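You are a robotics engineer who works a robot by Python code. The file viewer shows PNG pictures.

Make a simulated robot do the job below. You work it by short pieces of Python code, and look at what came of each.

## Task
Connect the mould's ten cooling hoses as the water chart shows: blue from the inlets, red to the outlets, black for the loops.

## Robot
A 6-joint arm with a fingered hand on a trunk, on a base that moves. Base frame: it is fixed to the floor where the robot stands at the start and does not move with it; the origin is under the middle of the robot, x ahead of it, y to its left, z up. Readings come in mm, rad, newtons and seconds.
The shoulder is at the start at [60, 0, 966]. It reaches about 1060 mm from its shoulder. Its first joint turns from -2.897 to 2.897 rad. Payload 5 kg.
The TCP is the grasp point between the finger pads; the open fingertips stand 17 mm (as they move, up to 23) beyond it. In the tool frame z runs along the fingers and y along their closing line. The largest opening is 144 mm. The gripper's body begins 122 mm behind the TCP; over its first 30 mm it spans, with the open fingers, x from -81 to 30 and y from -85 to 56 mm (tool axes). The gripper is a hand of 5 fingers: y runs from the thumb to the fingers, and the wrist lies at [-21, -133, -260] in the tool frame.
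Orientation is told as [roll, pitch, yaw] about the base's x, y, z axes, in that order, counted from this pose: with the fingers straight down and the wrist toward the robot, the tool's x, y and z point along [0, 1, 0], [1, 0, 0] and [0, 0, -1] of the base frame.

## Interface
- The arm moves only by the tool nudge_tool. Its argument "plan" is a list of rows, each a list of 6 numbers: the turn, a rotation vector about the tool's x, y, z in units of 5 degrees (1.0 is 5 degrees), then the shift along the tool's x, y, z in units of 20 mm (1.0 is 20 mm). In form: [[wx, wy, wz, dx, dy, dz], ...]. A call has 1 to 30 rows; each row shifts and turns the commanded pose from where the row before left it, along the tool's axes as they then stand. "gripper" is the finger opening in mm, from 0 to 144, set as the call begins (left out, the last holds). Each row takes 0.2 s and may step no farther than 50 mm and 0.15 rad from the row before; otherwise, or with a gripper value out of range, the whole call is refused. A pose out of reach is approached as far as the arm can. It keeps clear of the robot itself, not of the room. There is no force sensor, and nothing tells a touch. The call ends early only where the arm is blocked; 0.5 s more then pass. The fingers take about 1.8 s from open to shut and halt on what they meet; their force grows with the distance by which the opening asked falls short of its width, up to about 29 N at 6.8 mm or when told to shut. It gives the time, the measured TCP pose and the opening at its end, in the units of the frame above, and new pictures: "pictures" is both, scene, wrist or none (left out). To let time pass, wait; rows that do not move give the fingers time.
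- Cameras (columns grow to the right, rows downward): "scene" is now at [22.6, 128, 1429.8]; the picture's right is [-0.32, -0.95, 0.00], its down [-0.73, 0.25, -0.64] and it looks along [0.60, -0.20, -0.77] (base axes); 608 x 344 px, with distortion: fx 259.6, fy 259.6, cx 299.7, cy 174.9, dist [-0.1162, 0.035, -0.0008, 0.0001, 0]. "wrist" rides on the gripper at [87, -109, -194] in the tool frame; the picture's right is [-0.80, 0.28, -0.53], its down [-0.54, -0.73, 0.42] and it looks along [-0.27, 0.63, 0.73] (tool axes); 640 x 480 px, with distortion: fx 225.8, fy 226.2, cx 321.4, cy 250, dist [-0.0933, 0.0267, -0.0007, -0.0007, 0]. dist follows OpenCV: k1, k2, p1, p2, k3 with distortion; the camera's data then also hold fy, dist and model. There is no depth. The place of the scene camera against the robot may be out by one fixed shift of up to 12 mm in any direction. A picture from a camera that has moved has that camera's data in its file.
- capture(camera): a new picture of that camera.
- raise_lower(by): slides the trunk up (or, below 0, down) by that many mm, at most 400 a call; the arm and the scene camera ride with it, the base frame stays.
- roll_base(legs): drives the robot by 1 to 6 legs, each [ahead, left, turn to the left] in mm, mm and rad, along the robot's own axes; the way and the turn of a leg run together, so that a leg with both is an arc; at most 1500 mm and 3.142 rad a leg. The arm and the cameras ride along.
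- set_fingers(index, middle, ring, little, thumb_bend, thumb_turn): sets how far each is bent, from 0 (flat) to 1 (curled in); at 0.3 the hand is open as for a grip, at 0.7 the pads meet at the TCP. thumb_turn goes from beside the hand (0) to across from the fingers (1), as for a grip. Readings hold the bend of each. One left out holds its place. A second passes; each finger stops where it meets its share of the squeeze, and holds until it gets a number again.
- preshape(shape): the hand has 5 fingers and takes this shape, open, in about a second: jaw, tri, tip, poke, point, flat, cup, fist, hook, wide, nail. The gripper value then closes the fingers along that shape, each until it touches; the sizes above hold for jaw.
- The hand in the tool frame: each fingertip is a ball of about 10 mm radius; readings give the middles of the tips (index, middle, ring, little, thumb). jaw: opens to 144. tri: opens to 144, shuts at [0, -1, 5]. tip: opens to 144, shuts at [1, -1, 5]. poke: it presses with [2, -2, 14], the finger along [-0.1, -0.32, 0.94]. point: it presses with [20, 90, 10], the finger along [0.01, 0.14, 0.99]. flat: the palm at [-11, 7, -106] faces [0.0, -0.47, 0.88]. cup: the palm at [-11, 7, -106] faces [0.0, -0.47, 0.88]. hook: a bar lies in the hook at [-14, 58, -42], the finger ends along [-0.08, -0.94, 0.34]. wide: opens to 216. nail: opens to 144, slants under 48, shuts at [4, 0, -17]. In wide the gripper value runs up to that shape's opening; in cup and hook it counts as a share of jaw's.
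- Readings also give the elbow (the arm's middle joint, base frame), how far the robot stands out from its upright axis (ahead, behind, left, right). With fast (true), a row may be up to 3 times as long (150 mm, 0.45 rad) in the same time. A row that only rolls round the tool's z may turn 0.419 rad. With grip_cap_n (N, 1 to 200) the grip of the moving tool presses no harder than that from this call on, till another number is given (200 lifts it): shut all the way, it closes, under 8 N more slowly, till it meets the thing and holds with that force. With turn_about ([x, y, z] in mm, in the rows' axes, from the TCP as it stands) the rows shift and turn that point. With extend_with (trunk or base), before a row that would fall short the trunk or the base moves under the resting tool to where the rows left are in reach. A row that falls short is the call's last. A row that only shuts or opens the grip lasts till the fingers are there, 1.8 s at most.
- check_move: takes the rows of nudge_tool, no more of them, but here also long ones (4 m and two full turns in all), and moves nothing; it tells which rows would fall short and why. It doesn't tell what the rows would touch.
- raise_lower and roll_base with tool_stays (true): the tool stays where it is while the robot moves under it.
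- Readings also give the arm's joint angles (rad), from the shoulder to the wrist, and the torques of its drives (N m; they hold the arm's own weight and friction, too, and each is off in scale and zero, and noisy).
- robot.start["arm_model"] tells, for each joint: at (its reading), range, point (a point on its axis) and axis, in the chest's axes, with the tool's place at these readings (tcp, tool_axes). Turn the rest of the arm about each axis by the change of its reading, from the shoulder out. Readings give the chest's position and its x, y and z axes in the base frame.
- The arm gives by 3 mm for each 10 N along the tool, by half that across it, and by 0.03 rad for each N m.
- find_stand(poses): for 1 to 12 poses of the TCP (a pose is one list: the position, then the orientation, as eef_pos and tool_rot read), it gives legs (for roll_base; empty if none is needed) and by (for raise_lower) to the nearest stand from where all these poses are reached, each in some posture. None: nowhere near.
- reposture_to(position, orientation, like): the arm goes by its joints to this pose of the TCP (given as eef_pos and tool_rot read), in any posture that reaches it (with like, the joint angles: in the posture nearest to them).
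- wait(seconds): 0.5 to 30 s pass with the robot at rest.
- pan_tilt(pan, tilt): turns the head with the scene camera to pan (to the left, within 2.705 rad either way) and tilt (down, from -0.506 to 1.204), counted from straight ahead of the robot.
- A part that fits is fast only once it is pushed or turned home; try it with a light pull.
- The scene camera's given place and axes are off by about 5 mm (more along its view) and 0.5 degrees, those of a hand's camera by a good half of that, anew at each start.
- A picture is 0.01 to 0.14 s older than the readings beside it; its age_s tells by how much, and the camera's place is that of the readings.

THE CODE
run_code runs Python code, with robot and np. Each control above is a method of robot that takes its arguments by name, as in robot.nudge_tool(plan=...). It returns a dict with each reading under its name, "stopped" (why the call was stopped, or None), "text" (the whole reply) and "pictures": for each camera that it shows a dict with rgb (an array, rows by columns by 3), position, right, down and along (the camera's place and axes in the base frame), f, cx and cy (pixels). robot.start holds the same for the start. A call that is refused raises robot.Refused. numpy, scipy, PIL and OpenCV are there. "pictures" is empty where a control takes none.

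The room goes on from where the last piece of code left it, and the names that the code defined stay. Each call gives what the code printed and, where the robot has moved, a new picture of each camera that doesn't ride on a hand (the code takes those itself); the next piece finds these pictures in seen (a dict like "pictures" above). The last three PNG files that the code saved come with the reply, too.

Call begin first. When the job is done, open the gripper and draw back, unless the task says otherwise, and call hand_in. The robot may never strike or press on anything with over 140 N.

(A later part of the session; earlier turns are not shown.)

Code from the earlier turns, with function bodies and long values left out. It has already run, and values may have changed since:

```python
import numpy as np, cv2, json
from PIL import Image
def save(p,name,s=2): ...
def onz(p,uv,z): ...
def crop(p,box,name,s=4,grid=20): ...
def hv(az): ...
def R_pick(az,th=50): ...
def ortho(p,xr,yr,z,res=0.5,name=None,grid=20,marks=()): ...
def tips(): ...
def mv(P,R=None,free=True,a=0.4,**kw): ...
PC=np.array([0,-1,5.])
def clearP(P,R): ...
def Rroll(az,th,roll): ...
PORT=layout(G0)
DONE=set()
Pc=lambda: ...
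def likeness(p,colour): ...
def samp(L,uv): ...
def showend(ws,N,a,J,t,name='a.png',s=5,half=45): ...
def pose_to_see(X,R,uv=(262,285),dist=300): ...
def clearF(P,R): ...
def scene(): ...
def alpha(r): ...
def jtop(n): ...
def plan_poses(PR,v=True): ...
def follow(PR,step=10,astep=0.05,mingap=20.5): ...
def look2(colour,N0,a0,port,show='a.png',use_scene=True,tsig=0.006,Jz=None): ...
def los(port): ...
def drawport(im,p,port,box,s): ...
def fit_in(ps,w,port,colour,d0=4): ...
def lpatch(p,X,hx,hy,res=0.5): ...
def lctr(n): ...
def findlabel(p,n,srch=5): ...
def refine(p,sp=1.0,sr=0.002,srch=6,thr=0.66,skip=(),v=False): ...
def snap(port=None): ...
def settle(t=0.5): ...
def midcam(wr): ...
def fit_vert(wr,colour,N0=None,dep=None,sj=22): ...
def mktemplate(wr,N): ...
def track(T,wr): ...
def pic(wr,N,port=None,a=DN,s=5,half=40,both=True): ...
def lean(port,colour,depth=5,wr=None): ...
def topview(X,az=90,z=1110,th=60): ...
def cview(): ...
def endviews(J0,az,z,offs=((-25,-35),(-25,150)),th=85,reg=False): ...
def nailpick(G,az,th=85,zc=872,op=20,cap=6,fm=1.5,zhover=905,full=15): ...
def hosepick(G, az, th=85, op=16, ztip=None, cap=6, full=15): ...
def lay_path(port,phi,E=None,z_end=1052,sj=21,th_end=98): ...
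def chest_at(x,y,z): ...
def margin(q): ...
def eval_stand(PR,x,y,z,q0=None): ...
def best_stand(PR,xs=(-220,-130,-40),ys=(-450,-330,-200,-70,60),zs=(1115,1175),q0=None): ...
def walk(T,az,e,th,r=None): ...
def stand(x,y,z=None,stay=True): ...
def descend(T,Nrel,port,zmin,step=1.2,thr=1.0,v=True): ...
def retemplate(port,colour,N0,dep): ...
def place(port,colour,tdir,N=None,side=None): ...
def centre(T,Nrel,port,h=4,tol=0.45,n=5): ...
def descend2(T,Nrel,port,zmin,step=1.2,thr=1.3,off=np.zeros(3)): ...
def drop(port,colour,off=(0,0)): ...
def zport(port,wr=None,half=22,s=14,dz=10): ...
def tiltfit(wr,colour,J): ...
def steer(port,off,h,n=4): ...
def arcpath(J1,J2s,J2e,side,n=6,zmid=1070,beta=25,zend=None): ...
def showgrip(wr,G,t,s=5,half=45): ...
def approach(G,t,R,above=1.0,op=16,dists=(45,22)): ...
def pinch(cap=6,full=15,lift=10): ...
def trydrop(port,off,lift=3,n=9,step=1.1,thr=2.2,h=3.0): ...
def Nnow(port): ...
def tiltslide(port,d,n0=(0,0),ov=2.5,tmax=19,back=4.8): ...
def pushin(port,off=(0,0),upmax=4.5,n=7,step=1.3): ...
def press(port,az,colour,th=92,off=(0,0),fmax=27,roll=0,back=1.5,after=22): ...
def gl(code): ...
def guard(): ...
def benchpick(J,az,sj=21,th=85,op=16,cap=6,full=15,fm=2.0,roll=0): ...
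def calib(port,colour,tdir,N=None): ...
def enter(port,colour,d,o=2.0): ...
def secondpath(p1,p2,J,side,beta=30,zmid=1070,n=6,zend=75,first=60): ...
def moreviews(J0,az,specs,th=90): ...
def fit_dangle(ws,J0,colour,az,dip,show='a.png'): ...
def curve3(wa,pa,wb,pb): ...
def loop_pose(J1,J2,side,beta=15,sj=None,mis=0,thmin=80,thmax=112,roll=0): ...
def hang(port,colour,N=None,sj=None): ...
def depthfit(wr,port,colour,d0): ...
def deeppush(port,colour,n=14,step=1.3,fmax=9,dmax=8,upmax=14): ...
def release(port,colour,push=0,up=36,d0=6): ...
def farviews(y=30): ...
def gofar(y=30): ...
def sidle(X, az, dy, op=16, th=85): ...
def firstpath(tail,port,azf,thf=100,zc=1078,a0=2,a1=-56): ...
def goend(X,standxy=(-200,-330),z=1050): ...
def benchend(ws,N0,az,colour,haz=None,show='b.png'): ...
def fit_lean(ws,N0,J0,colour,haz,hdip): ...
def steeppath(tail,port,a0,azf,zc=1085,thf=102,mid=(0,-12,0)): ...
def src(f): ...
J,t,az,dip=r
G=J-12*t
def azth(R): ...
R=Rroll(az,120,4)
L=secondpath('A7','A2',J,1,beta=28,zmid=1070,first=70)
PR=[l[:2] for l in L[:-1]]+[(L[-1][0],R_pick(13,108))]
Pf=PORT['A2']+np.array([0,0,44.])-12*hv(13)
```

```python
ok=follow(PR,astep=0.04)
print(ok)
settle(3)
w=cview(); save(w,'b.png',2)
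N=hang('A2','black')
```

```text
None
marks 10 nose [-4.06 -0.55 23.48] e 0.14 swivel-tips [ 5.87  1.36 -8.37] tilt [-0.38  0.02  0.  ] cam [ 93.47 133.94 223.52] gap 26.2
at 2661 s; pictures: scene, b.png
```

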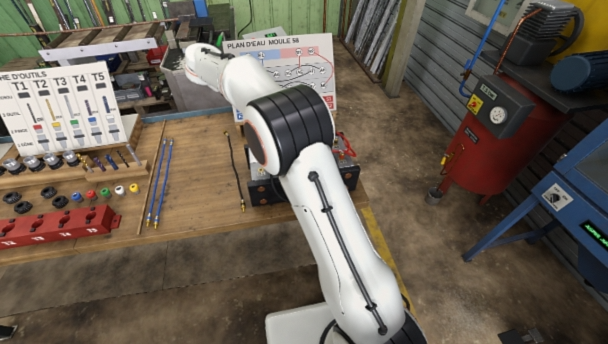

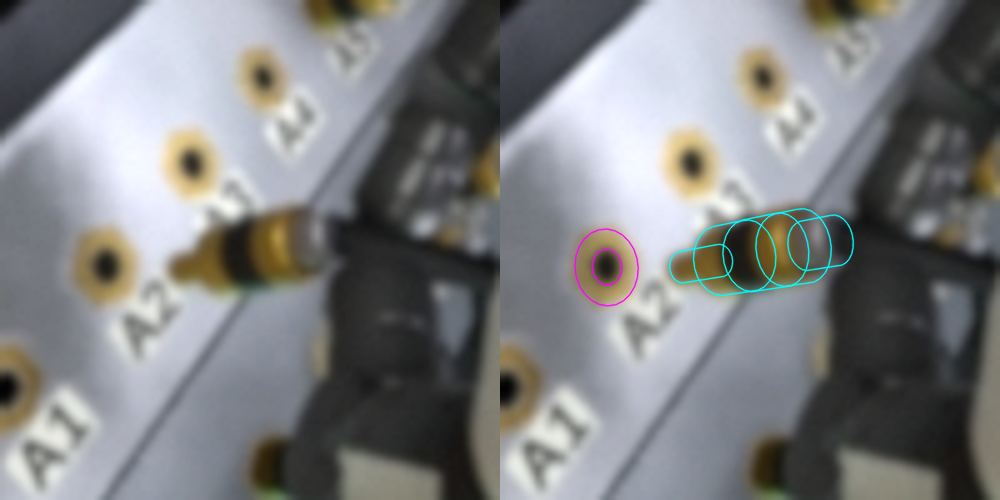

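```python
for f in (calib,enter,tiltslide): print(f.__name__,src(f),'\n')
```

```text
calib 
 settle + NULL 1.5 call1 snap + NULL port call1 =>wr fit_vert + NULL wr, colour N call3 unpack_sequence2 =>N, e PORT port binary_subscr np r_ tdir 8 build_tuple2 binary_subscr + =>tgt 
 tgt, N - =>d goP + NULL Pc + NULL call0 d 0 binary_subscr d 1 binary_subscr 0 build_list3 + 4 True ('step', 'quiet') call_kw3 goP + NULL Pc + NULL call0 0 0 d 2 binary_subscr build_list3 + 4 True ('step', 'quiet') call_kw3 
 settle + NULL 2.0 call1 snap + NULL port call1 =>wr fit_vert + NULL wr, colour tgt call3 unpack_sequence2 =>N, e print + NULL 'marks' wr 'n' binary_subscr 'at' N PORT port binary_subscr - 'e %.2f' e % 'swivel-tips' N build_list0 (0, 0, 48) list_extend1 + midcam + NULL wr call1 0 binary_subscr - 'gap %.1f' gap + NULL call0 % call8 
 mktemplate + NULL wr, N call2 =>T, N wr 'position' binary_subscr - =>Nrel pic + NULL wr, N port call3 build_list1 =>ims 
 descend + NULL T, Nrel port -10 call4 unpack_sequence3 =>wr2, Nf =>up, Nf 2 binary_subscr up + =>zc print + NULL 'touch at %.1f' zc % call1 
 up 1.0 compare_opbool(<) pop_jump_if_trueto L1 abs + NULL zc call1 8.5 compare_opbool(>) pop_jump_if_falseto L2 
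 goP + NULL Pc + NULL call0 build_list0 (0, 0, 10) list_extend1 + 4 ('step',) call_kw2 Image fromarray + NULL|self np hstack + NULL|self ims pic + NULL wr2 PORT port binary_subscr Nf + port call3 build_list1 + call1 call1 save + NULL|self 'b.png' call1 RuntimeError + NULL 'no clean touch' call1 raise_varargs1 
 Nrel 1 zc abs + NULL Nrel 2 binary_subscr call1 / + * =>Nrel goP + NULL Pc + NULL call0 build_list0 (0, 0, 6.5) list_extend1 + 3 True ('step', 'quiet') call_kw3 Nrel S 'Nrel' => ims S 'ims' => T S 'T' => return_constNone 

enter 
 np array + NULL|self d float call2 np linalg norm + NULL|self d call1 / =>d, o d * =>off steer + NULL port, off 4 1 ('n',) call_kw4 
 retemplate + NULL port, colour S 'Nrel' binary_subscr np linalg norm + NULL|self S 'Nrel' binary_subscr call1 call4 unpack_sequence3 =>wr, T =>Nrel, T Nrel swap2 S 'T' => S 'Nrel' => pic + NULL wr, wr 'position' binary_subscr Nrel + port call3 =>i1 
 steer + NULL port, off 3.0 call3 descend + NULL T, Nrel port -7.5 1.5 ('thr',) call_kw5 unpack_sequence3 =>wr2, Nf =>up, Nf 2 binary_subscr up + unary_negative =>dep print + NULL port 'first depth %.1f' dep % 'xy' Nf None 2 binary_slice call4 
 Image fromarray + NULL|self np hstack + NULL|self S 'ims' binary_subscr None 1 binary_slice i1 build_list1 + call1 call1 save + NULL|self 'b.png' call1 
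 dep 2.6 compare_opbool(<) pop_jump_if_falseto L1 tiltslide + NULL port, d off ('n0',) call_kw3 =>dep 
 dep return_value 

tiltslide 
 np r_ d 0 build_tuple2 binary_subscr np linalg norm + NULL|self d call1 / =>d settle + NULL call0 Nnow + NULL port call1 unpack_sequence2 =>N1, wr Pc + NULL call0 copy + NULL|self call0 =>P1 np r_ n0 0 build_tuple2 binary_subscr =>n0 zport + NULL port, wr 24 8 16 ('half', 's', 'dz') call_kw5 0 binary_subscr build_list1 =>ims 
 <code> make_function =>geo 
 np linspace + NULL|self 0 tmax 7 call3 1 None binary_slice get_iter for_iterto L3 =>t 
 goP + NULL P1, N1 - n0 + t, d * + 0 0 geo t call1 unary_negative ov - 1.5 t, tmax / 3 ** * - build_list3 + True 2 ('quiet', 'step') call_kw3 
 t, tmax 0.6 * compare_opbool(>) pop_jump_if_trueto L2 jump_backwardto L1 settle + NULL call0 Nnow + NULL port call1 unpack_sequence2 =>N, wr ims append + NULL|self zport + NULL port, wr 24 8 16 ('half', 's', 'dz') call_kw5 0 binary_subscr call1 jump_backwardto L1 
 end_for 
 print + NULL 'tilted' N 'gap %.1f' gap + NULL call0 % call3 Pc + NULL call0 copy + NULL|self call0 =>P1, N =>N1 
 (0.75, 0.5, 0.25, 0.0) get_iter for_iterto L5 =>fr 
 fr, tmax 2 + * =>t goP + NULL P1, N1 - t, d * + 0 0 geo t call1 unary_negative back - build_list3 + True 2 ('quiet', 'step') call_kw3 settle + NULL call0 Nnow + NULL port call1 unpack_sequence2 =>N, wr ims append + NULL|self zport + NULL port, wr 24 8 16 ('half', 's', 'dz') call_kw5 0 binary_subscr call1 jump_backwardto L4 
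 end_for 
 track + NULL S 'T' binary_subscr wr call2 unpack_sequence2 =>up, ac print + NULL 'back' N '%.1f/%.1f' up, ac build_tuple2 % 'depth %.1f gap %.1f' N 2 binary_subscr unary_negative up - gap + NULL call0 build_tuple2 % call4 
 Image fromarray + NULL|self np vstack + NULL|self np hstack + NULL|self ims None 4 binary_slice call1 np hstack + NULL|self ims 4 8 binary_slice call1 build_list2 call1 call1 save + NULL|self 'a.png' call1 N 2 binary_subscr unary_negative up - return_value
at 2661 s; pictures: none, as the robot has not moved
```

```python
calib('A2','black',(-3,-12),N)
dep=enter('A2','black',(-0.57,-0.82))
print(dep)
```

```text
marks 11 at [ -3.45 -11.83   8.32] e 0.16 swivel-tips [ 6.52  1.5  -7.  ] gap 26.2
   7.1:-0.0/-0.4 5.4:-0.4/0.4 5.5:-0.6/0.2 4.5:-0.1/-0.0 2.7:-0.3/-0.3 1.5:-0.3/-0.3 0.7:-0.8/-0.8 -0.5:-0.5/0.1 -1.9:0.1/0.3 -2.7:0.2/-0.1 -3.4:1.0/-0.2
touch at -2.1
steer [ -1.31 -10.77   4.36] 0
steer [-1.21 -1.65  3.17] 2
   1.8:0.0/-0.7 0.4:1.0/-1.3 -0.8:0.1/-0.4 -1.6:1.2/-1.5 -1.9:1.4/-1.5 -2.2:1.6/-1.6 -3.1:2.4/-1.2
A2 first depth 1.1 xy [-0.82 -1.92]
tilted [-12.01 -17.36 -10.13] gap 23.2
back [-0.16 -0.1  -5.67] 1.4/-0.8 depth 4.3 gap 23.2
4.299649630672709
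at 2700 s; pictures: scene, b.png, a.png
```

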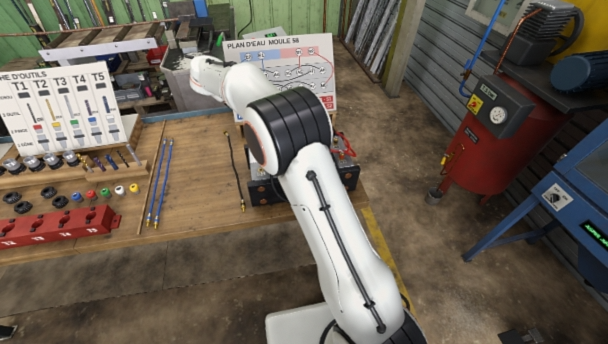

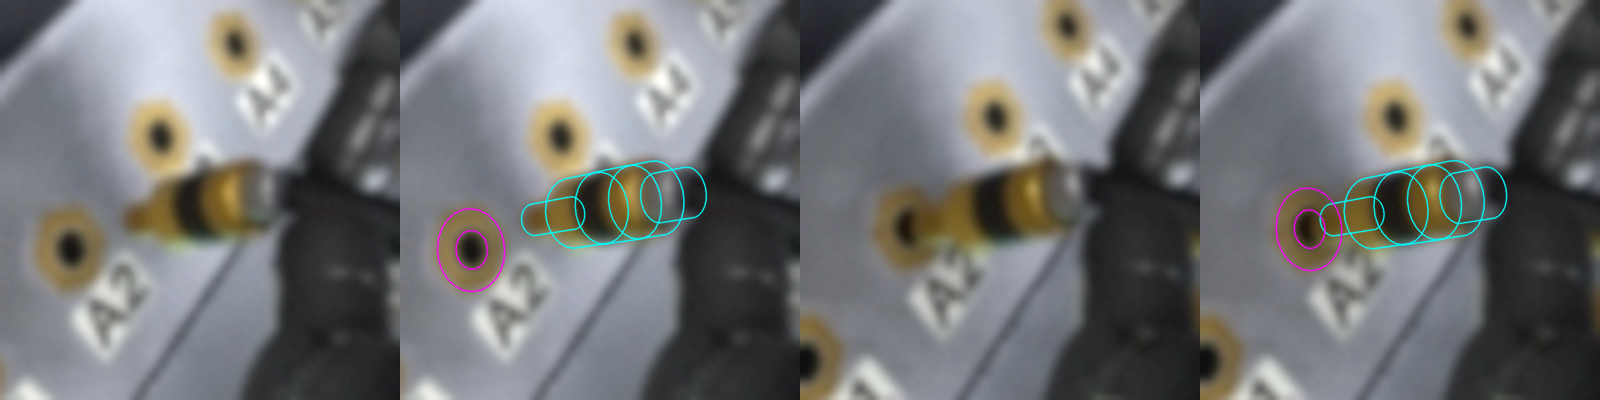

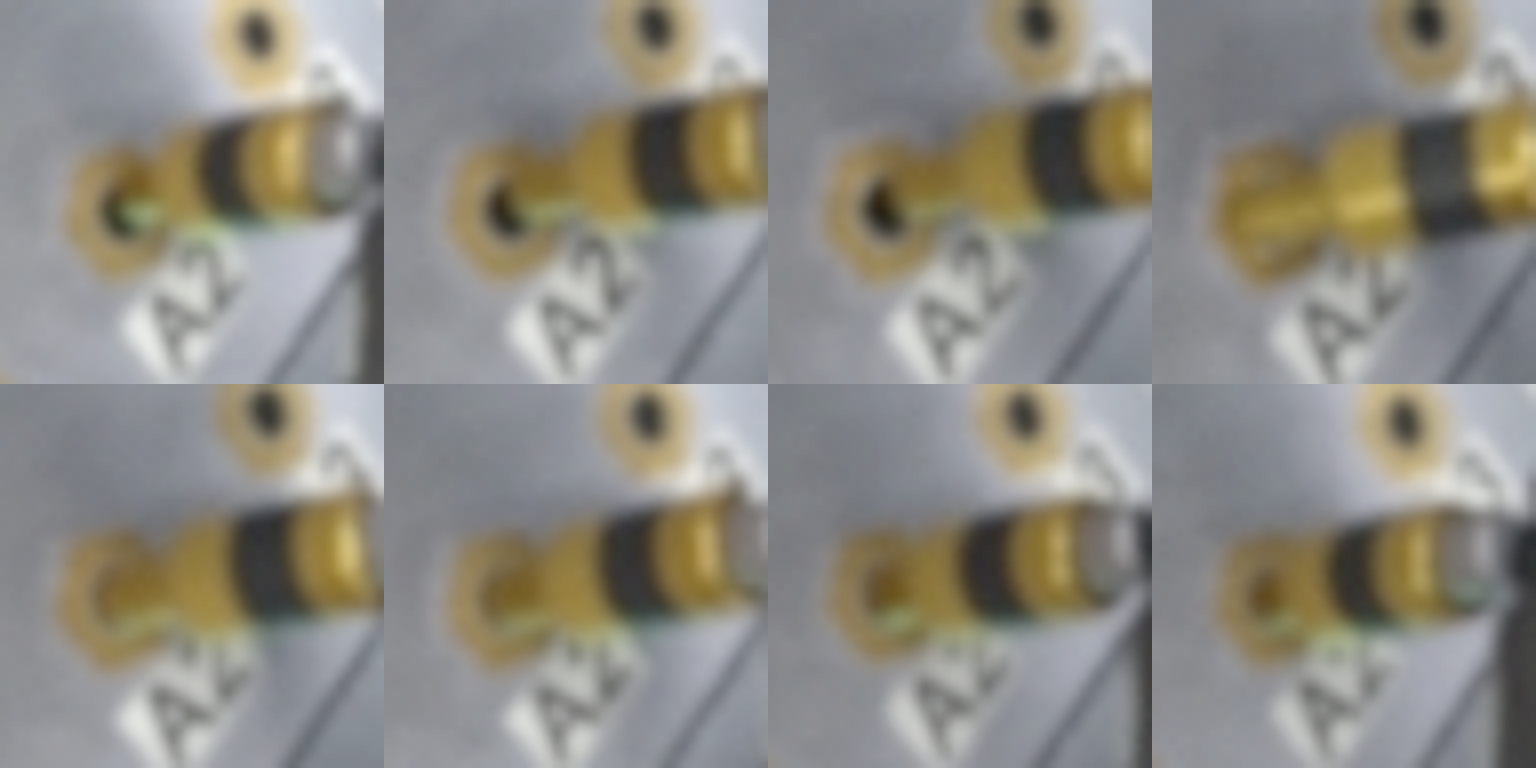

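```python
r=deeppush('A2','black',n=14,fmax=9,dmax=8.5)
print(r)
```

```text
N [ 0.73  0.08 -6.18] depth 4.1 ac -1.6 e 0.19 tips [-6.88 -4.23 48.54] F [0.4 0.3 1. ] gap 23.2
N [-0.41  0.15 -6.75] depth 4.2 ac -0.8 e 0.18 tips [-7.83 -4.08 47.78] F [-0.6  0.   3. ] gap 23.2
N [ 0.7   0.23 -7.63] depth 5.4 ac -2.2 e 0.18 tips [-6.62 -4.11 46.92] F [-0.3  0.6  4.5] gap 23.2
N [ 0.2  -0.8  -7.61] depth 5.2 ac -2.9 e 0.17 tips [-6.62 -4.85 46.31] F [-0.1  0.1  4.4] gap 23.2
N [ 0.18  0.39 -8.72] depth 6.6 ac -2.4 e 0.18 tips [-6.64 -3.76 45.3 ] F [-0.1  0.5  5.1] gap 23.2
N [-0.16  0.05 -9.41] depth 6.7 ac -2.7 e 0.18 tips [-6.84 -4.09 44.5 ] F [-0.5  1.3  5.8] gap 23.2
N [  0.45  -0.06 -10.86] depth 7.1 ac -4.1 e 0.18 tips [-6.07 -4.37 43.37] F [-0.4  0.2  4. ] gap 23.6
N [ -0.52  -0.55 -12.24] depth 6.7 ac -3.8 e 0.19 tips [-6.89 -4.98 42.  ] F [0.  0.8 5.1] gap 23.6
N [ -0.88  -0.35 -13.19] depth 7.5 ac -3.1 e 0.18 tips [-7.34 -4.74 41.06] F [0.1 0.5 4.8] gap 23.6
N [ -0.32  -0.26 -14.32] depth 8.7 ac -3.7 e 0.19 tips [-6.8  -4.52 39.83] F [-0.4  0.9  4.8] gap 23.6
8.65947964506997
at 2707 s; pictures: scene, a.png
```

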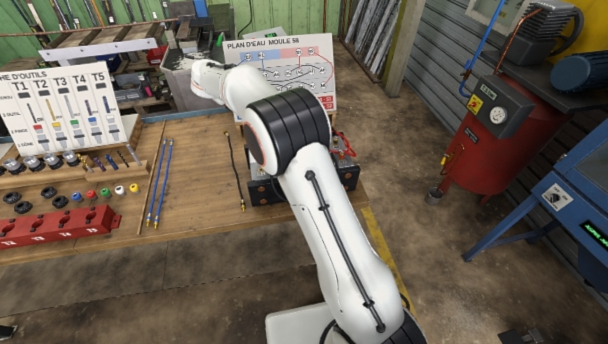

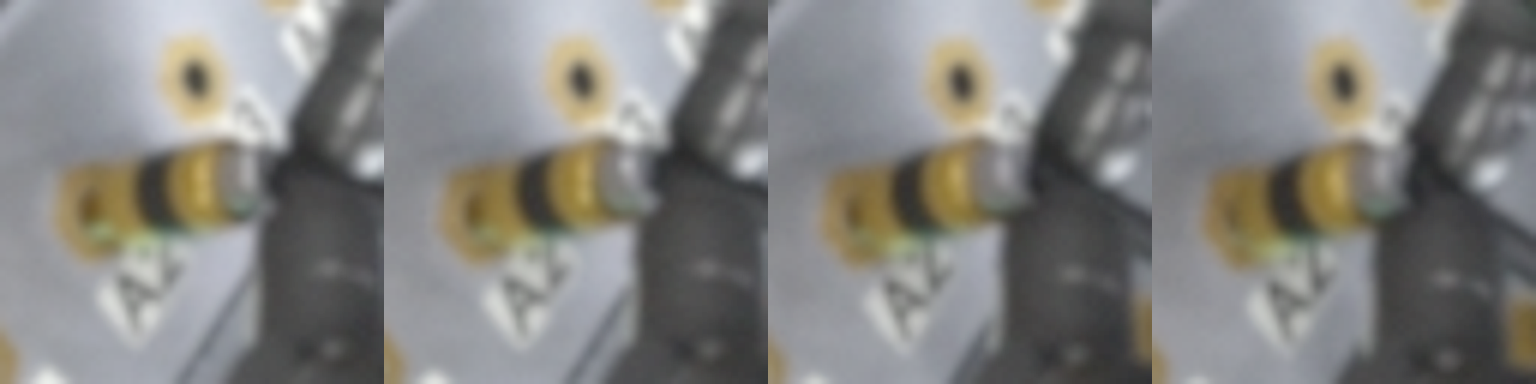

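```python
top=release('A2','black',push=1.0,d0=8.5)
print(top)
```

```text
depth/ac/e [9.45 1.01 0.16]
lean: top at [-0.06  1.19 39.48] e 0.16
[-0.06  1.19]
at 2717 s; pictures: scene, a.png
```

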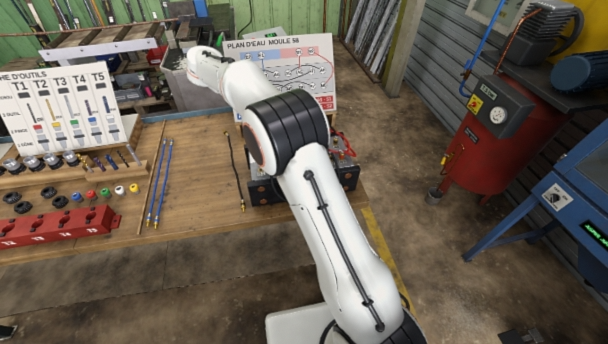

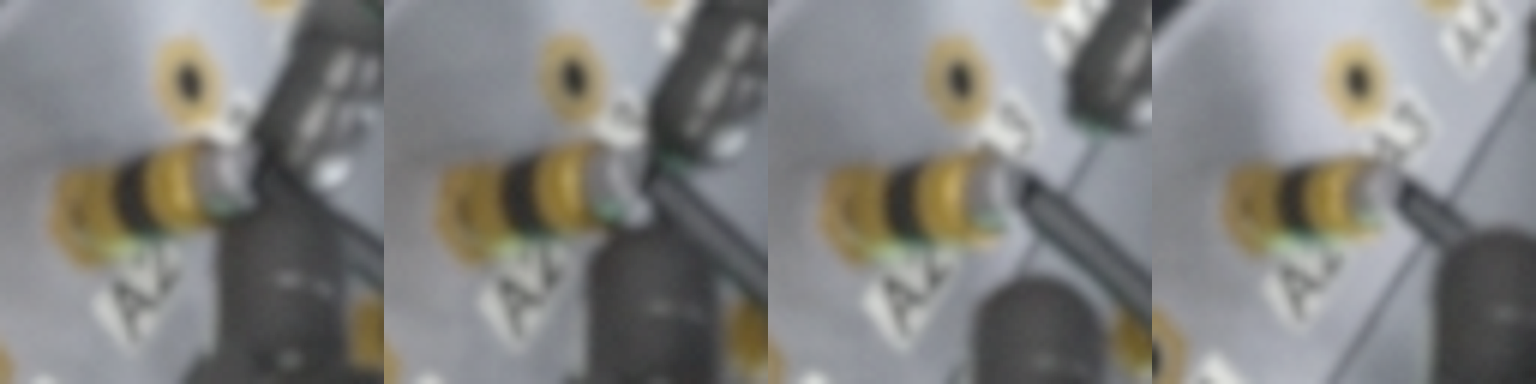

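```python
r=press('A2',13,'black',off=top*0.8)
print(r)
```

```text
A2 press 59.1/0 56.8/-1 54.1/-1 54.1/2 52.4/5 52.6/5 51.5/8 50.4/11 50.1/12 48.3/14 48.1/17 49.3/21 48.7/24 47.5/24 47.3/27 48.1/29 F [ 0.05 -2.26 28.61] xy [-0.66 -0.5 ] gap 14.6
A2 depth 12.5 e 0.12
12.545060933793412
at 2737 s; pictures: scene, a.png
```

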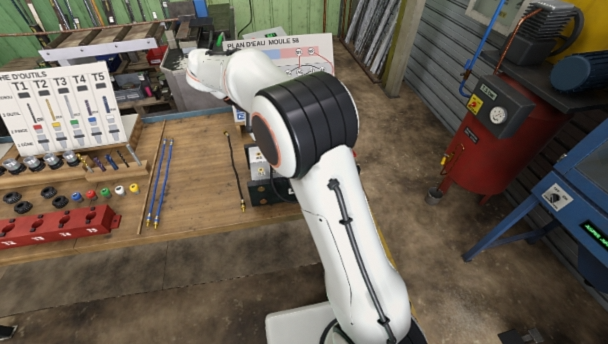

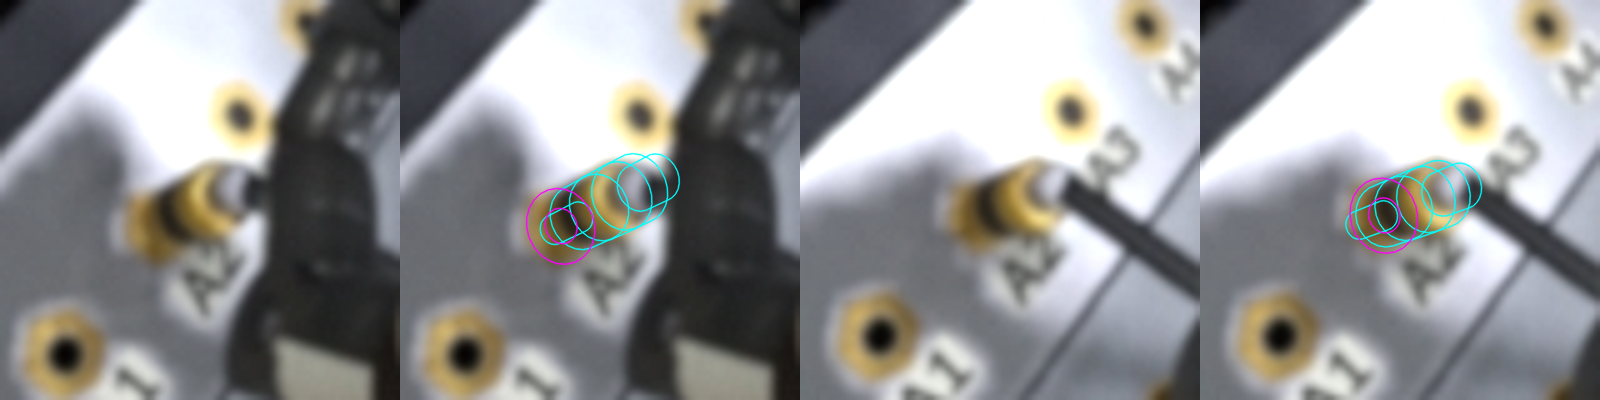

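```python
r=press('A2',13,'black',off=(0,0),fmax=38)
print(r)
```

```text
A2 press 58.7/1 56.5/1 54.2/-0 54.2/0 49.7/1 50.1/3 49.3/6 49.0/8 49.1/12 48.2/15 46.2/15 45.9/15 45.6/20 45.4/22 44.6/25 44.3/28 44.2/30 44.2/34 43.2/38 42.8/38 F [-4.09 -4.51 38.08] xy [ 0.25 -0.72] gap 14.9
A2 depth 14.2 e 0.14
14.195458226077772
at 2756 s; pictures: scene, a.png
```

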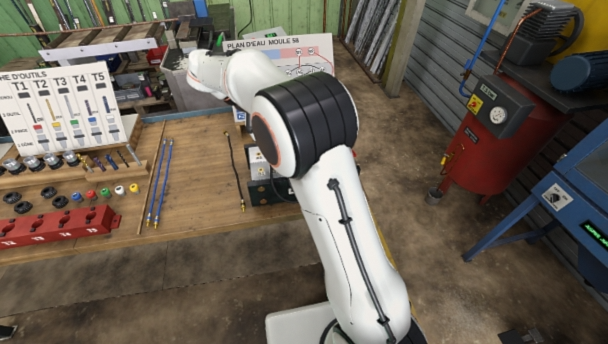

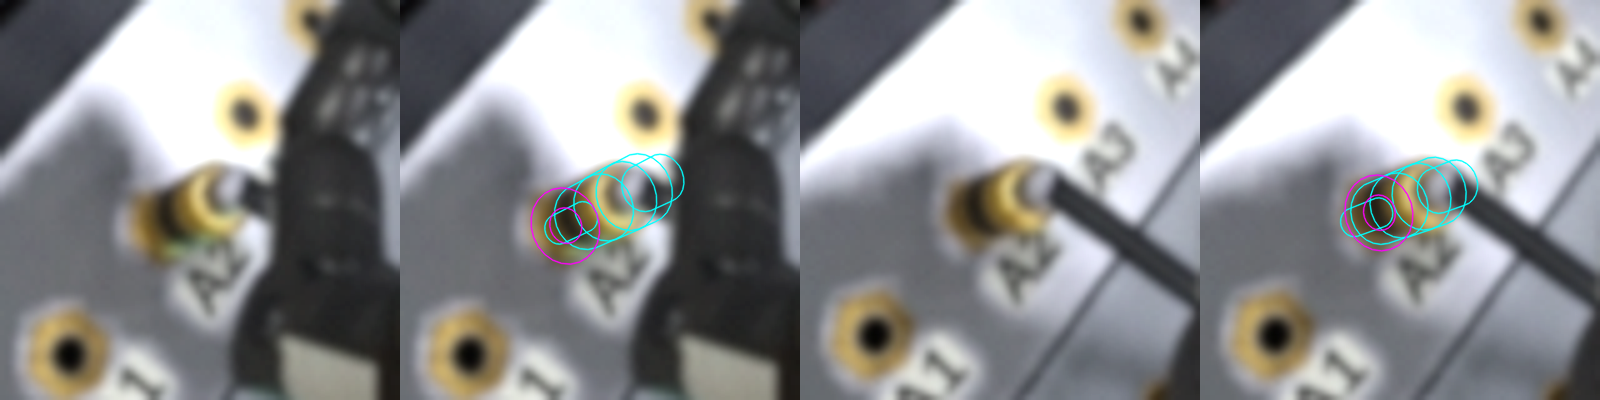

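```python
DONE.add('A2')
mv(Pc()+[0,0,60],R_pick(13,92))
for f in (sidle,gofar,farviews,benchend,benchpick,steeppath,firstpath): print(f.__name__,src(f),'\n')
```

```text
sidle 
 R_pick + NULL az, th call2 =>R grip + NULL op 3 15 ('n', 'grip_cap_n') call_kw3 tips + NULL call0 0 binary_subscr PC - =>ti np r_ X 0.0 build_tuple2 binary_subscr R, ti @ build_list0 (1, 1, 0) list_extend1 * - =>P 872 =>zc 
 mv + NULL P 0 0 zc 50 + build_list3 + R 0.08 ('astep',) call_kw3 mv + NULL P 0 0 zc 20 + build_list3 + R call2 mv + NULL P 0 0 zc 12 + build_list3 + R call2 touch + NULL P 0 0 zc 9 + build_list3 + R, zc 3 - 2.0 ('fmax',) call_kw4 =>L Z + NULL call0 =>i0 
 grip + NULL 0 10 6 ('n', 'grip_cap_n') call_kw3 print + NULL 'gap %.1f' gap + NULL call0 % call1 Pc + NULL call0 2 binary_subscr =>z goP + NULL Pc + NULL call0 build_list0 (0, 0, 3) list_extend1 + 2 True ('step', 'quiet') call_kw3 goP + NULL Pc + NULL call0 dy, R None None build_slice2 1 build_tuple2 binary_subscr * build_list0 (1, 1, 0) list_extend1 * - 5 True ('step', 'quiet') call_kw3 Z + NULL call0 =>i1 goP + NULL Pc + NULL call0 build_list0 (0, 0, -2) list_extend1 + True ('quiet',) call_kw2 grip + NULL op 5 15 ('n', 'grip_cap_n') call_kw3 
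 mv + NULL Pc + NULL call0 build_list0 (0, 0, 45) list_extend1 + 10 ('step',) call_kw2 Image fromarray + NULL|self np hstack + NULL|self i0, i1 build_list2 call1 call1 save + NULL|self 'b.png' call1 return_constNone 

gofar 
 mv + NULL np array + NULL|self build_list0 (520, -220, 1140.0) list_extend1 call1 R_pick + NULL 30 85 call2 0.1 ('astep',) call_kw3 stand + NULL -120 -170 1112 call3 mv + NULL np array + NULL|self build_list0 (590, -20, 1100.0) list_extend1 call1 R_pick + NULL 10 85 call2 0.1 ('astep',) call_kw3 stand + NULL -40 -30 1112 call3 farviews + NULL y call1 return_value 

farviews 
 mv + NULL np array + NULL|self 640 y 10 + 990.0 build_list3 call1 R_pick + NULL 0 85 call2 0.1 ('astep',) call_kw3 grip + NULL 16 4 15 ('n', 'grip_cap_n') call_kw3 cview + NULL call0 =>w1 
 np array + NULL|self 650 max + NULL y 40 - -20 call2 1000.0 build_list3 call1 =>P R_pick + NULL 15 80 call2 =>R clearP + NULL P, R call2 0 binary_subscr 0 binary_subscr 30 compare_opbool(>) pop_jump_if_trueto L1  raise_varargs1 mv + NULL P, R call2 cview + NULL call0 =>w2 
 Image fromarray + NULL|self np hstack + NULL|self w1, w2 build_tuple2 get_iter w swap2 build_list0 swap2 get_iter for_iterto L7 =>w ortho + NULL w (620, 800) -110 y 100 compare_opbool(>) pop_jump_if_falseto L3 240 jump_forwardto L4 130 build_tuple2 868 y 100 compare_opbool(<=) pop_jump_if_falseto L5 0.35 jump_forwardto L6 0.45 call5 list_append2 jump_backwardto L2 end_for swap2 =>w call1 call1 save + NULL|self 'a.png' call1 w1, w2 build_list2 return_value 
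 swap2 
 swap2 =>w reraise0 

benchend 
 <code> make_function =>f 
 fitmulti + NULL ws, f N0 0 binary_subscr N0 1 binary_subscr az build_list3 build_list0 (0.5, 0.5, 1) list_extend1 colour, ws get_iter w swap2 build_list0 swap2 get_iter for_iterto L2 =>w handocc + NULL w call1 list_append2 jump_backwardto L1 end_for swap2 =>w call6 unpack_sequence2 =>x, e f x call1 unpack_sequence2 =>N, a N 48 a * - =>J 
 hosedir + NULL ws, J haz pop_jump_if_not_noneto L3 x 2 binary_subscr jump_forwardto L4 haz -3 colour 15 3 ('span', 'dspan') call_kw7 unpack_sequence4 =>az2, dip =>J2 =>sc avec + NULL az2, dip call2 =>t print + NULL 'N' N 'az %.1f e %.2f' x 2 binary_subscr e build_tuple2 % 'J' J 'hose az %.1f dip %.1f' az2, dip build_tuple2 % J2, J - 'sc %.2f' sc % call8 
 showend + NULL ws, N a, J2 t show call6 J2 t az2 build_tuple3 return_value 
 swap2 
 swap2 =>w reraise0 

benchpick 
 Rroll + NULL az, th roll call3 =>R np r_ J, sj hv + NULL az call1 * - None 2 binary_slice 0.0 build_tuple2 binary_subscr =>P 872 =>zc 
 abs + NULL S 'r' binary_subscr 'grip_width' binary_subscr op - call1 2 compare_opbool(>) pop_jump_if_falseto L1 grip + NULL op 5 15 ('n', 'grip_cap_n') call_kw3 
 clearP + NULL P 0 0 zc build_list3 + R call2 0 binary_subscr 0 binary_subscr 4 compare_opbool(>) pop_jump_if_trueto L2  clearP + NULL P 0 0 zc build_list3 + R call2 call0 raise_varargs1 
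 mv + NULL P 0 0 zc 55 + build_list3 + R 0.08 ('astep',) call_kw3 mv + NULL P 0 0 zc 25 + build_list3 + R call2 mv + NULL P 0 0 zc 11 + build_list3 + R call2 settle + NULL call0 fixcam + NULL dict + NULL view + NULL call0 call1 call1 =>wr showgrip + NULL wr, P build_list0 (0, 0, 868.5) list_extend1 + hv + NULL az call1 call3 =>i0 
 touch + NULL P 0 0 zc 5 + build_list3 + R, zc 4 - fm True ('fmax', 'v') call_kw5 =>L 
 grip + NULL 0 12 cap ('n', 'grip_cap_n') call_kw3 gap + NULL call0 =>g0 pin + NULL call0 2 binary_subscr =>z0 Z + NULL call0 build_list1 =>im 
 goP + NULL P 0 0 z0 5 + build_list3 + R 3 True ('step', 'quiet') call_kw4 goP + NULL P 0 0 z0 11 + build_list3 + R 4 True ('step', 'quiet') call_kw4 gap + NULL call0 =>g1 
 full to_bool pop_jump_if_falseto L3 grip + NULL 0 4 full ('n', 'grip_cap_n') call_kw3 
 im append + NULL|self Z + NULL call0 call1 print + NULL 'z %.1f gap %.1f %.1f -> %.1f' z0 g0 g1 gap + NULL call0 build_tuple4 % call1 Image fromarray + NULL|self np hstack + NULL|self cv2 resize + NULL|self i0 (408, 408) call2 build_list1 im + call1 call1 save + NULL|self 'a.png' call1 return_constNone 

steeppath 
 336 S 'sj' binary_subscr - 3 + =>r PORT port binary_subscr S 'sj' binary_subscr hv + NULL azf call1 * - =>Pe, zc Pe 2 => 
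 walk + NULL tail, a0 3 + 9 82 r 1 + ('r',) call_kw5 walk + NULL tail, a0 3 + 24 78 r ('r',) call_kw5 walk + NULL tail, a0 10 - 36 74 r ('r',) call_kw5 walk + NULL tail -24 41 74 r ('r',) call_kw5 walk + NULL tail -45 42 76 r ('r',) call_kw5 walk + NULL tail -60 42 82 r 3 + ('r',) call_kw5 build_list6 =>PR 
 PR -1 binary_subscr 0 binary_subscr =>P0, PR P0, Pe + 2 / np array + NULL|self mid call1 + R_pick + NULL azf 60 - 2 / 82 thf + 2 / call2 build_tuple2 Pe R_pick + NULL azf, thf call2 build_tuple2 build_list2 += =>PR, PR return_value 

firstpath 
 PORT port binary_subscr S 'sj' binary_subscr hv + NULL azf call1 * - =>Pe, zc Pe 2 => 21 S 'sj' binary_subscr - =>dr 
 walk + NULL tail, a0 8 85 322 dr + ('r',) call_kw5 walk + NULL tail, a0 12 - 20 80 318 dr + ('r',) call_kw5 walk + NULL tail -25 30 78 315 dr + ('r',) call_kw5 walk + NULL tail -42 34 78 315 dr + ('r',) call_kw5 walk + NULL tail, a1 36 80 320 dr + ('r',) call_kw5 build_list5 =>PR 
 PR -1 binary_subscr 0 binary_subscr =>P0, PR (0.33, 0.66, 1) get_iter u swap2 build_list0 swap2 get_iter for_iterto L2 =>u, P0 Pe, P0 - u * + 0 0 zc, P0 2 binary_subscr - min + NULL 1 2 u * call2 u - * build_list3 + R_pick + NULL a1, azf a1 - min + NULL 1 1.5 u * call2 * + 80 thf 80 - u * + call2 build_tuple2 list_append2 jump_backwardto L1 end_for swap2 =>u += =>PR, PR return_value 
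 swap2 
 swap2 =>u reraise0
at 2757 s; pictures: scene
```

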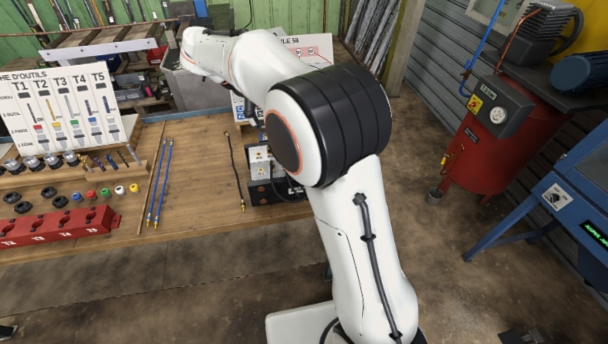

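```python
ws=gofar(-10)
s=scene(); save(s,'b.png',2)
Image.fromarray(ortho(ws[0],(480,800),(-140,100),866,0.35)).save('c.png')
```

```text
stand [-114.0, -172.4, -0.002] [-116.9, -170.0, 1111.9] [-0.09  0.09  1.77 -0.98  1.19  1.12]
stand [-48.4, -27.1, 0.0] [-44.2, -26.6, 1112.1] [-0.25  0.24  1.69 -1.12  1.51  1.47]
at 2773 s; pictures: scene, a.png, b.png, c.png
```

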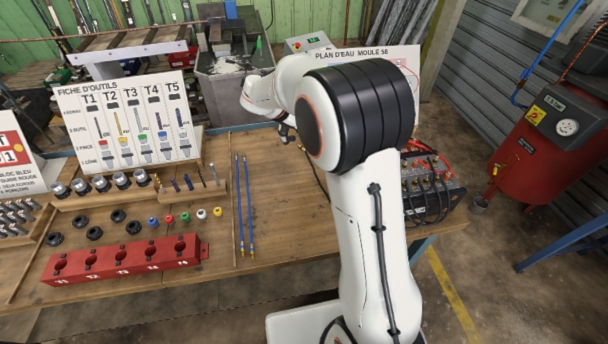

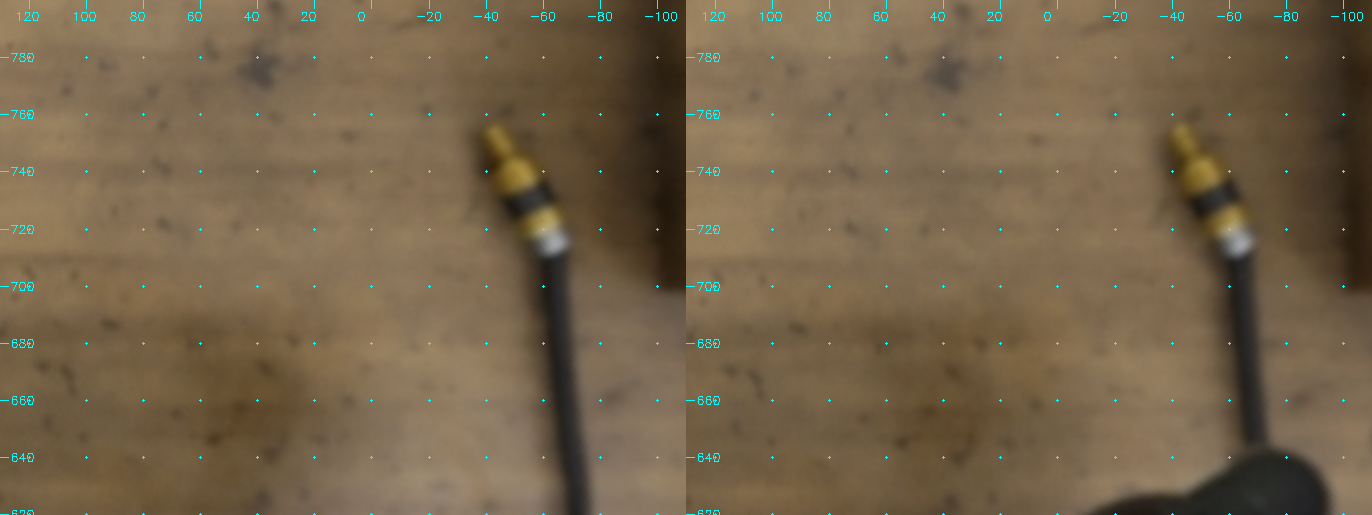

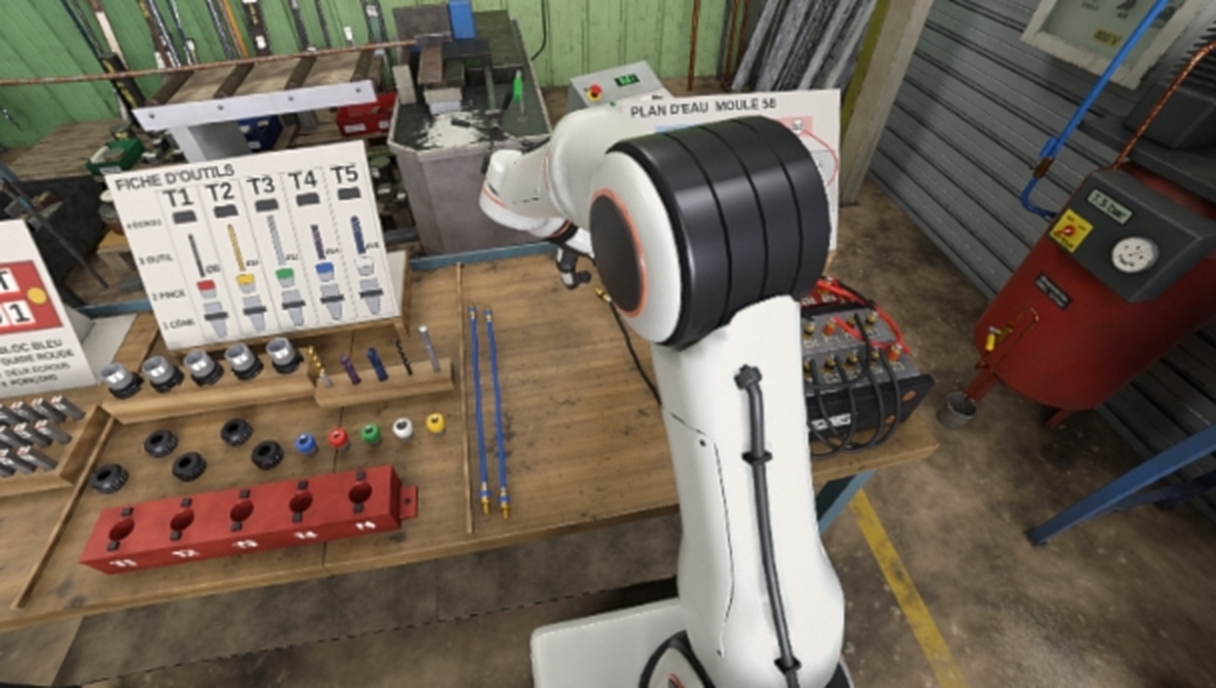

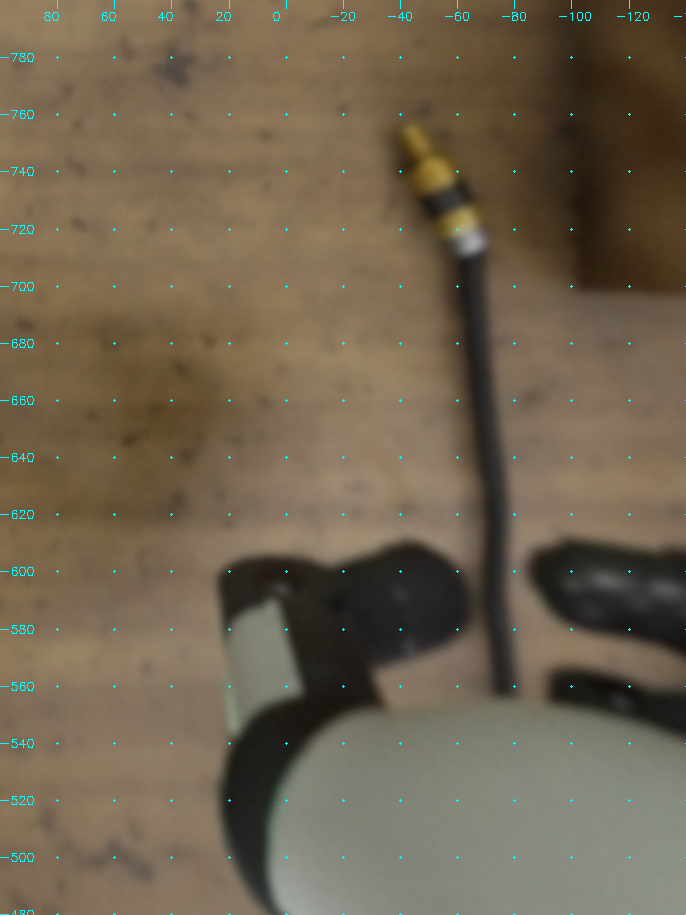

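```python
for x,y in ((694,-65.5),(660,-69),(645,-70.5),(630,-72)):
    for a in (4,-8):
        for roll in (0,10,-10):
            R=Rroll(a,85,roll); P=np.array([x,y,872.]); print(x,a,roll,clearP(P,R)[0],clearF(P,R))
```

```text
694 4 0 (-22.0, 'wstand', 'palmI') (np.float64(-10.8), 'wstand')
694 4 10 (-27.0, 'wstand', 'palmI') (np.float64(-11.0), 'wstand')
694 4 -10 (-10.3, 'wstand', 'idx') (np.float64(-8.3), 'wstand')
694 -8 0 (-19.9, 'wstand', 'palmI') (np.float64(-8.9), 'wstand')
694 -8 10 (-21.7, 'wstand', 'palmI') (np.float64(-9.3), 'wstand')
694 -8 -10 (-10.5, 'wstand', 'idx') (np.float64(-7.4), 'wstand')
660 4 0 (4.0, 'wstand', 'palmI') (np.float64(-1.0), 'bench')
660 4 10 (2.6, 'wstand', 'palmI') (np.float64(-4.8), 'bench')
660 4 -10 (8.1, 'wstand', 'palmI') (np.float64(-2.8), 'bench')
660 -8 0 (11.4, 'wstand', 'palmI') (np.float64(-1.0), 'bench')
660 -8 10 (12.3, 'wstand', 'palmI') (np.float64(-4.8), 'bench')
660 -8 -10 (12.8, 'wstand', 'palmI') (np.float64(-2.8), 'bench')
645 4 0 (19.0, 'wstand', 'palmI') (np.float64(-1.0), 'bench')
645 4 10 (17.6, 'wstand', 'palmI') (np.float64(-4.8), 'bench')
645 4 -10 (18.0, 'bench', 'thumb') (np.float64(-2.8), 'bench')
645 -8 0 (26.4, 'wstand', 'palmI') (np.float64(-1.0), 'bench')
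645 -8 10 (23.1, 'bench', 'idx') (np.float64(-4.8), 'bench')
645 -8 -10 (18.0, 'bench', 'thumb') (np.float64(-2.8), 'bench')
630 4 0 (21.0, 'plateB', 'palmL') (np.float64(-1.0), 'bench')
630 4 10 (15.3, 'plateB', 'palmL') (np.float64(-4.8), 'bench')
630 4 -10 (18.0, 'bench', 'thumb') (np.float64(-2.8), 'bench')
630 -8 0 (26.9, 'plateB', 'palmL') (np.float64(-1.0), 'bench')
630 -8 10 (15.6, 'plateB', 'palmL') (np.float64(-4.8), 'bench')
630 -8 -10 (18.0, 'bench', 'thumb') (np.float64(-2.8), 'bench')
at 2773 s; pictures: none, as the robot has not moved
```

```python
print(tips()[0]-PC, tips()[4]-PC if len(tips())>4 else tips())
sidle((641,-89),-4,95)
ws=farviews(30)
```

```text
[ 0.2 19.6  0.8] [ -0.2 -18.5  -1.8]
880:879.2/-0.3N 879:878.0/-0.5N 878:878.0/0.1N 877:876.8/-0.3N 876:874.3/-0.5N 875:874.2/-0.4N 874:874.2/-0.6N 873:870.8/-0.6N 872:870.3/-0.3N 871:870.1/1.8N 870:870.6/2.6N
gap 24.9
at 2801 s; pictures: scene, b.png, a.png
```

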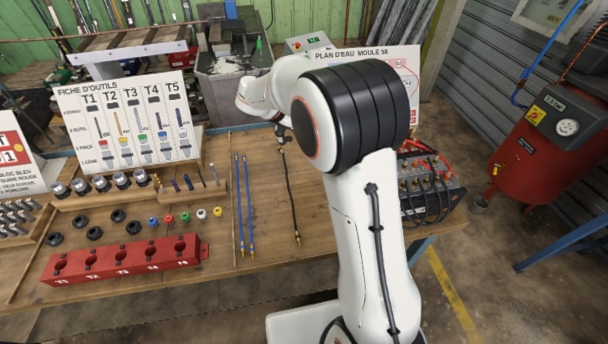

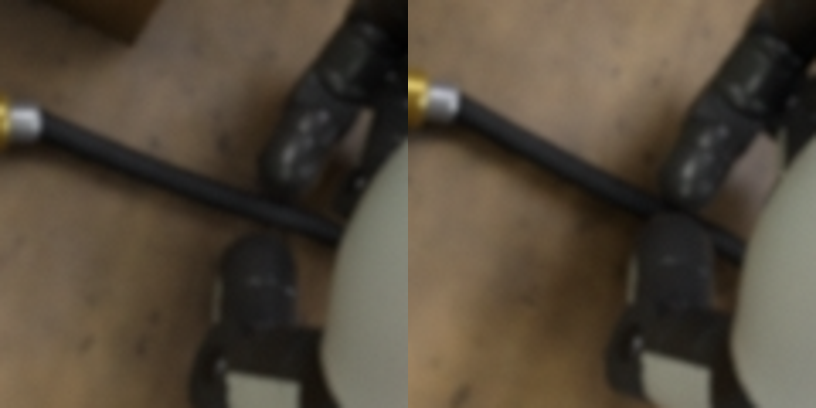

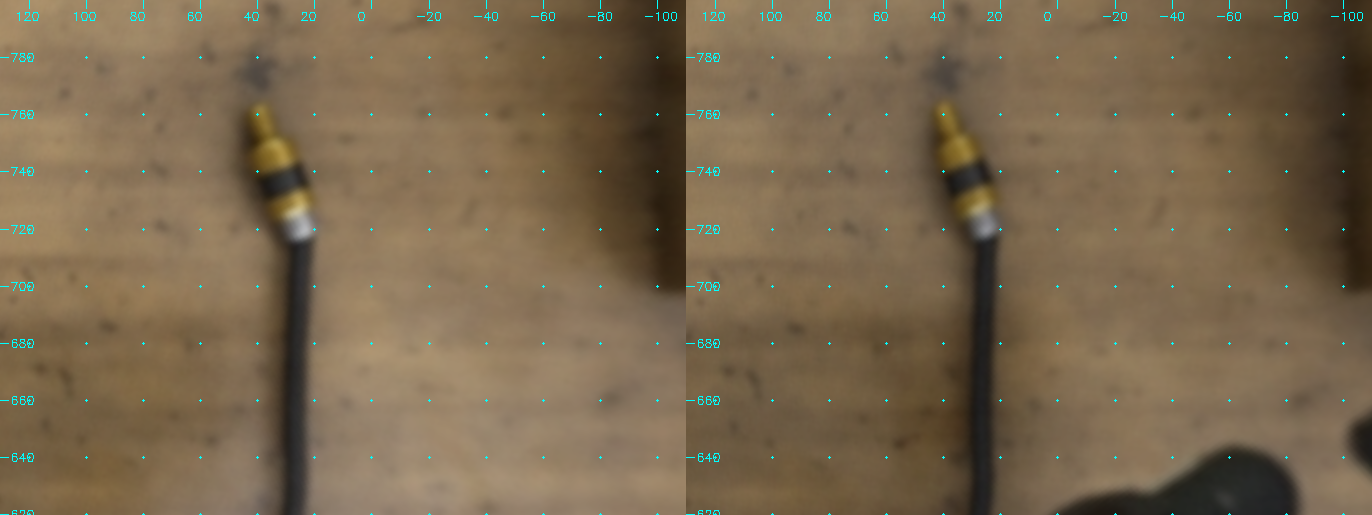

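```python
J,t,az=benchend(ws,(763,40),18,'black',haz=-2)
s=scene(); crop(s,(270,205,330,255),'a.png',s=12,grid=10)
print(onz(s,(297.5,234),869.5))
```

```text
N [762.38  41.35 869.5 ] az 20.1 e 0.11 J [717.32  24.82 869.5 ] hose az -1.3 dip -7.8 [ 0.02  0.61 -0.22] sc 0.38
[359.95  37.99 869.5 ]
at 2801 s; pictures: b.png, a.png
```

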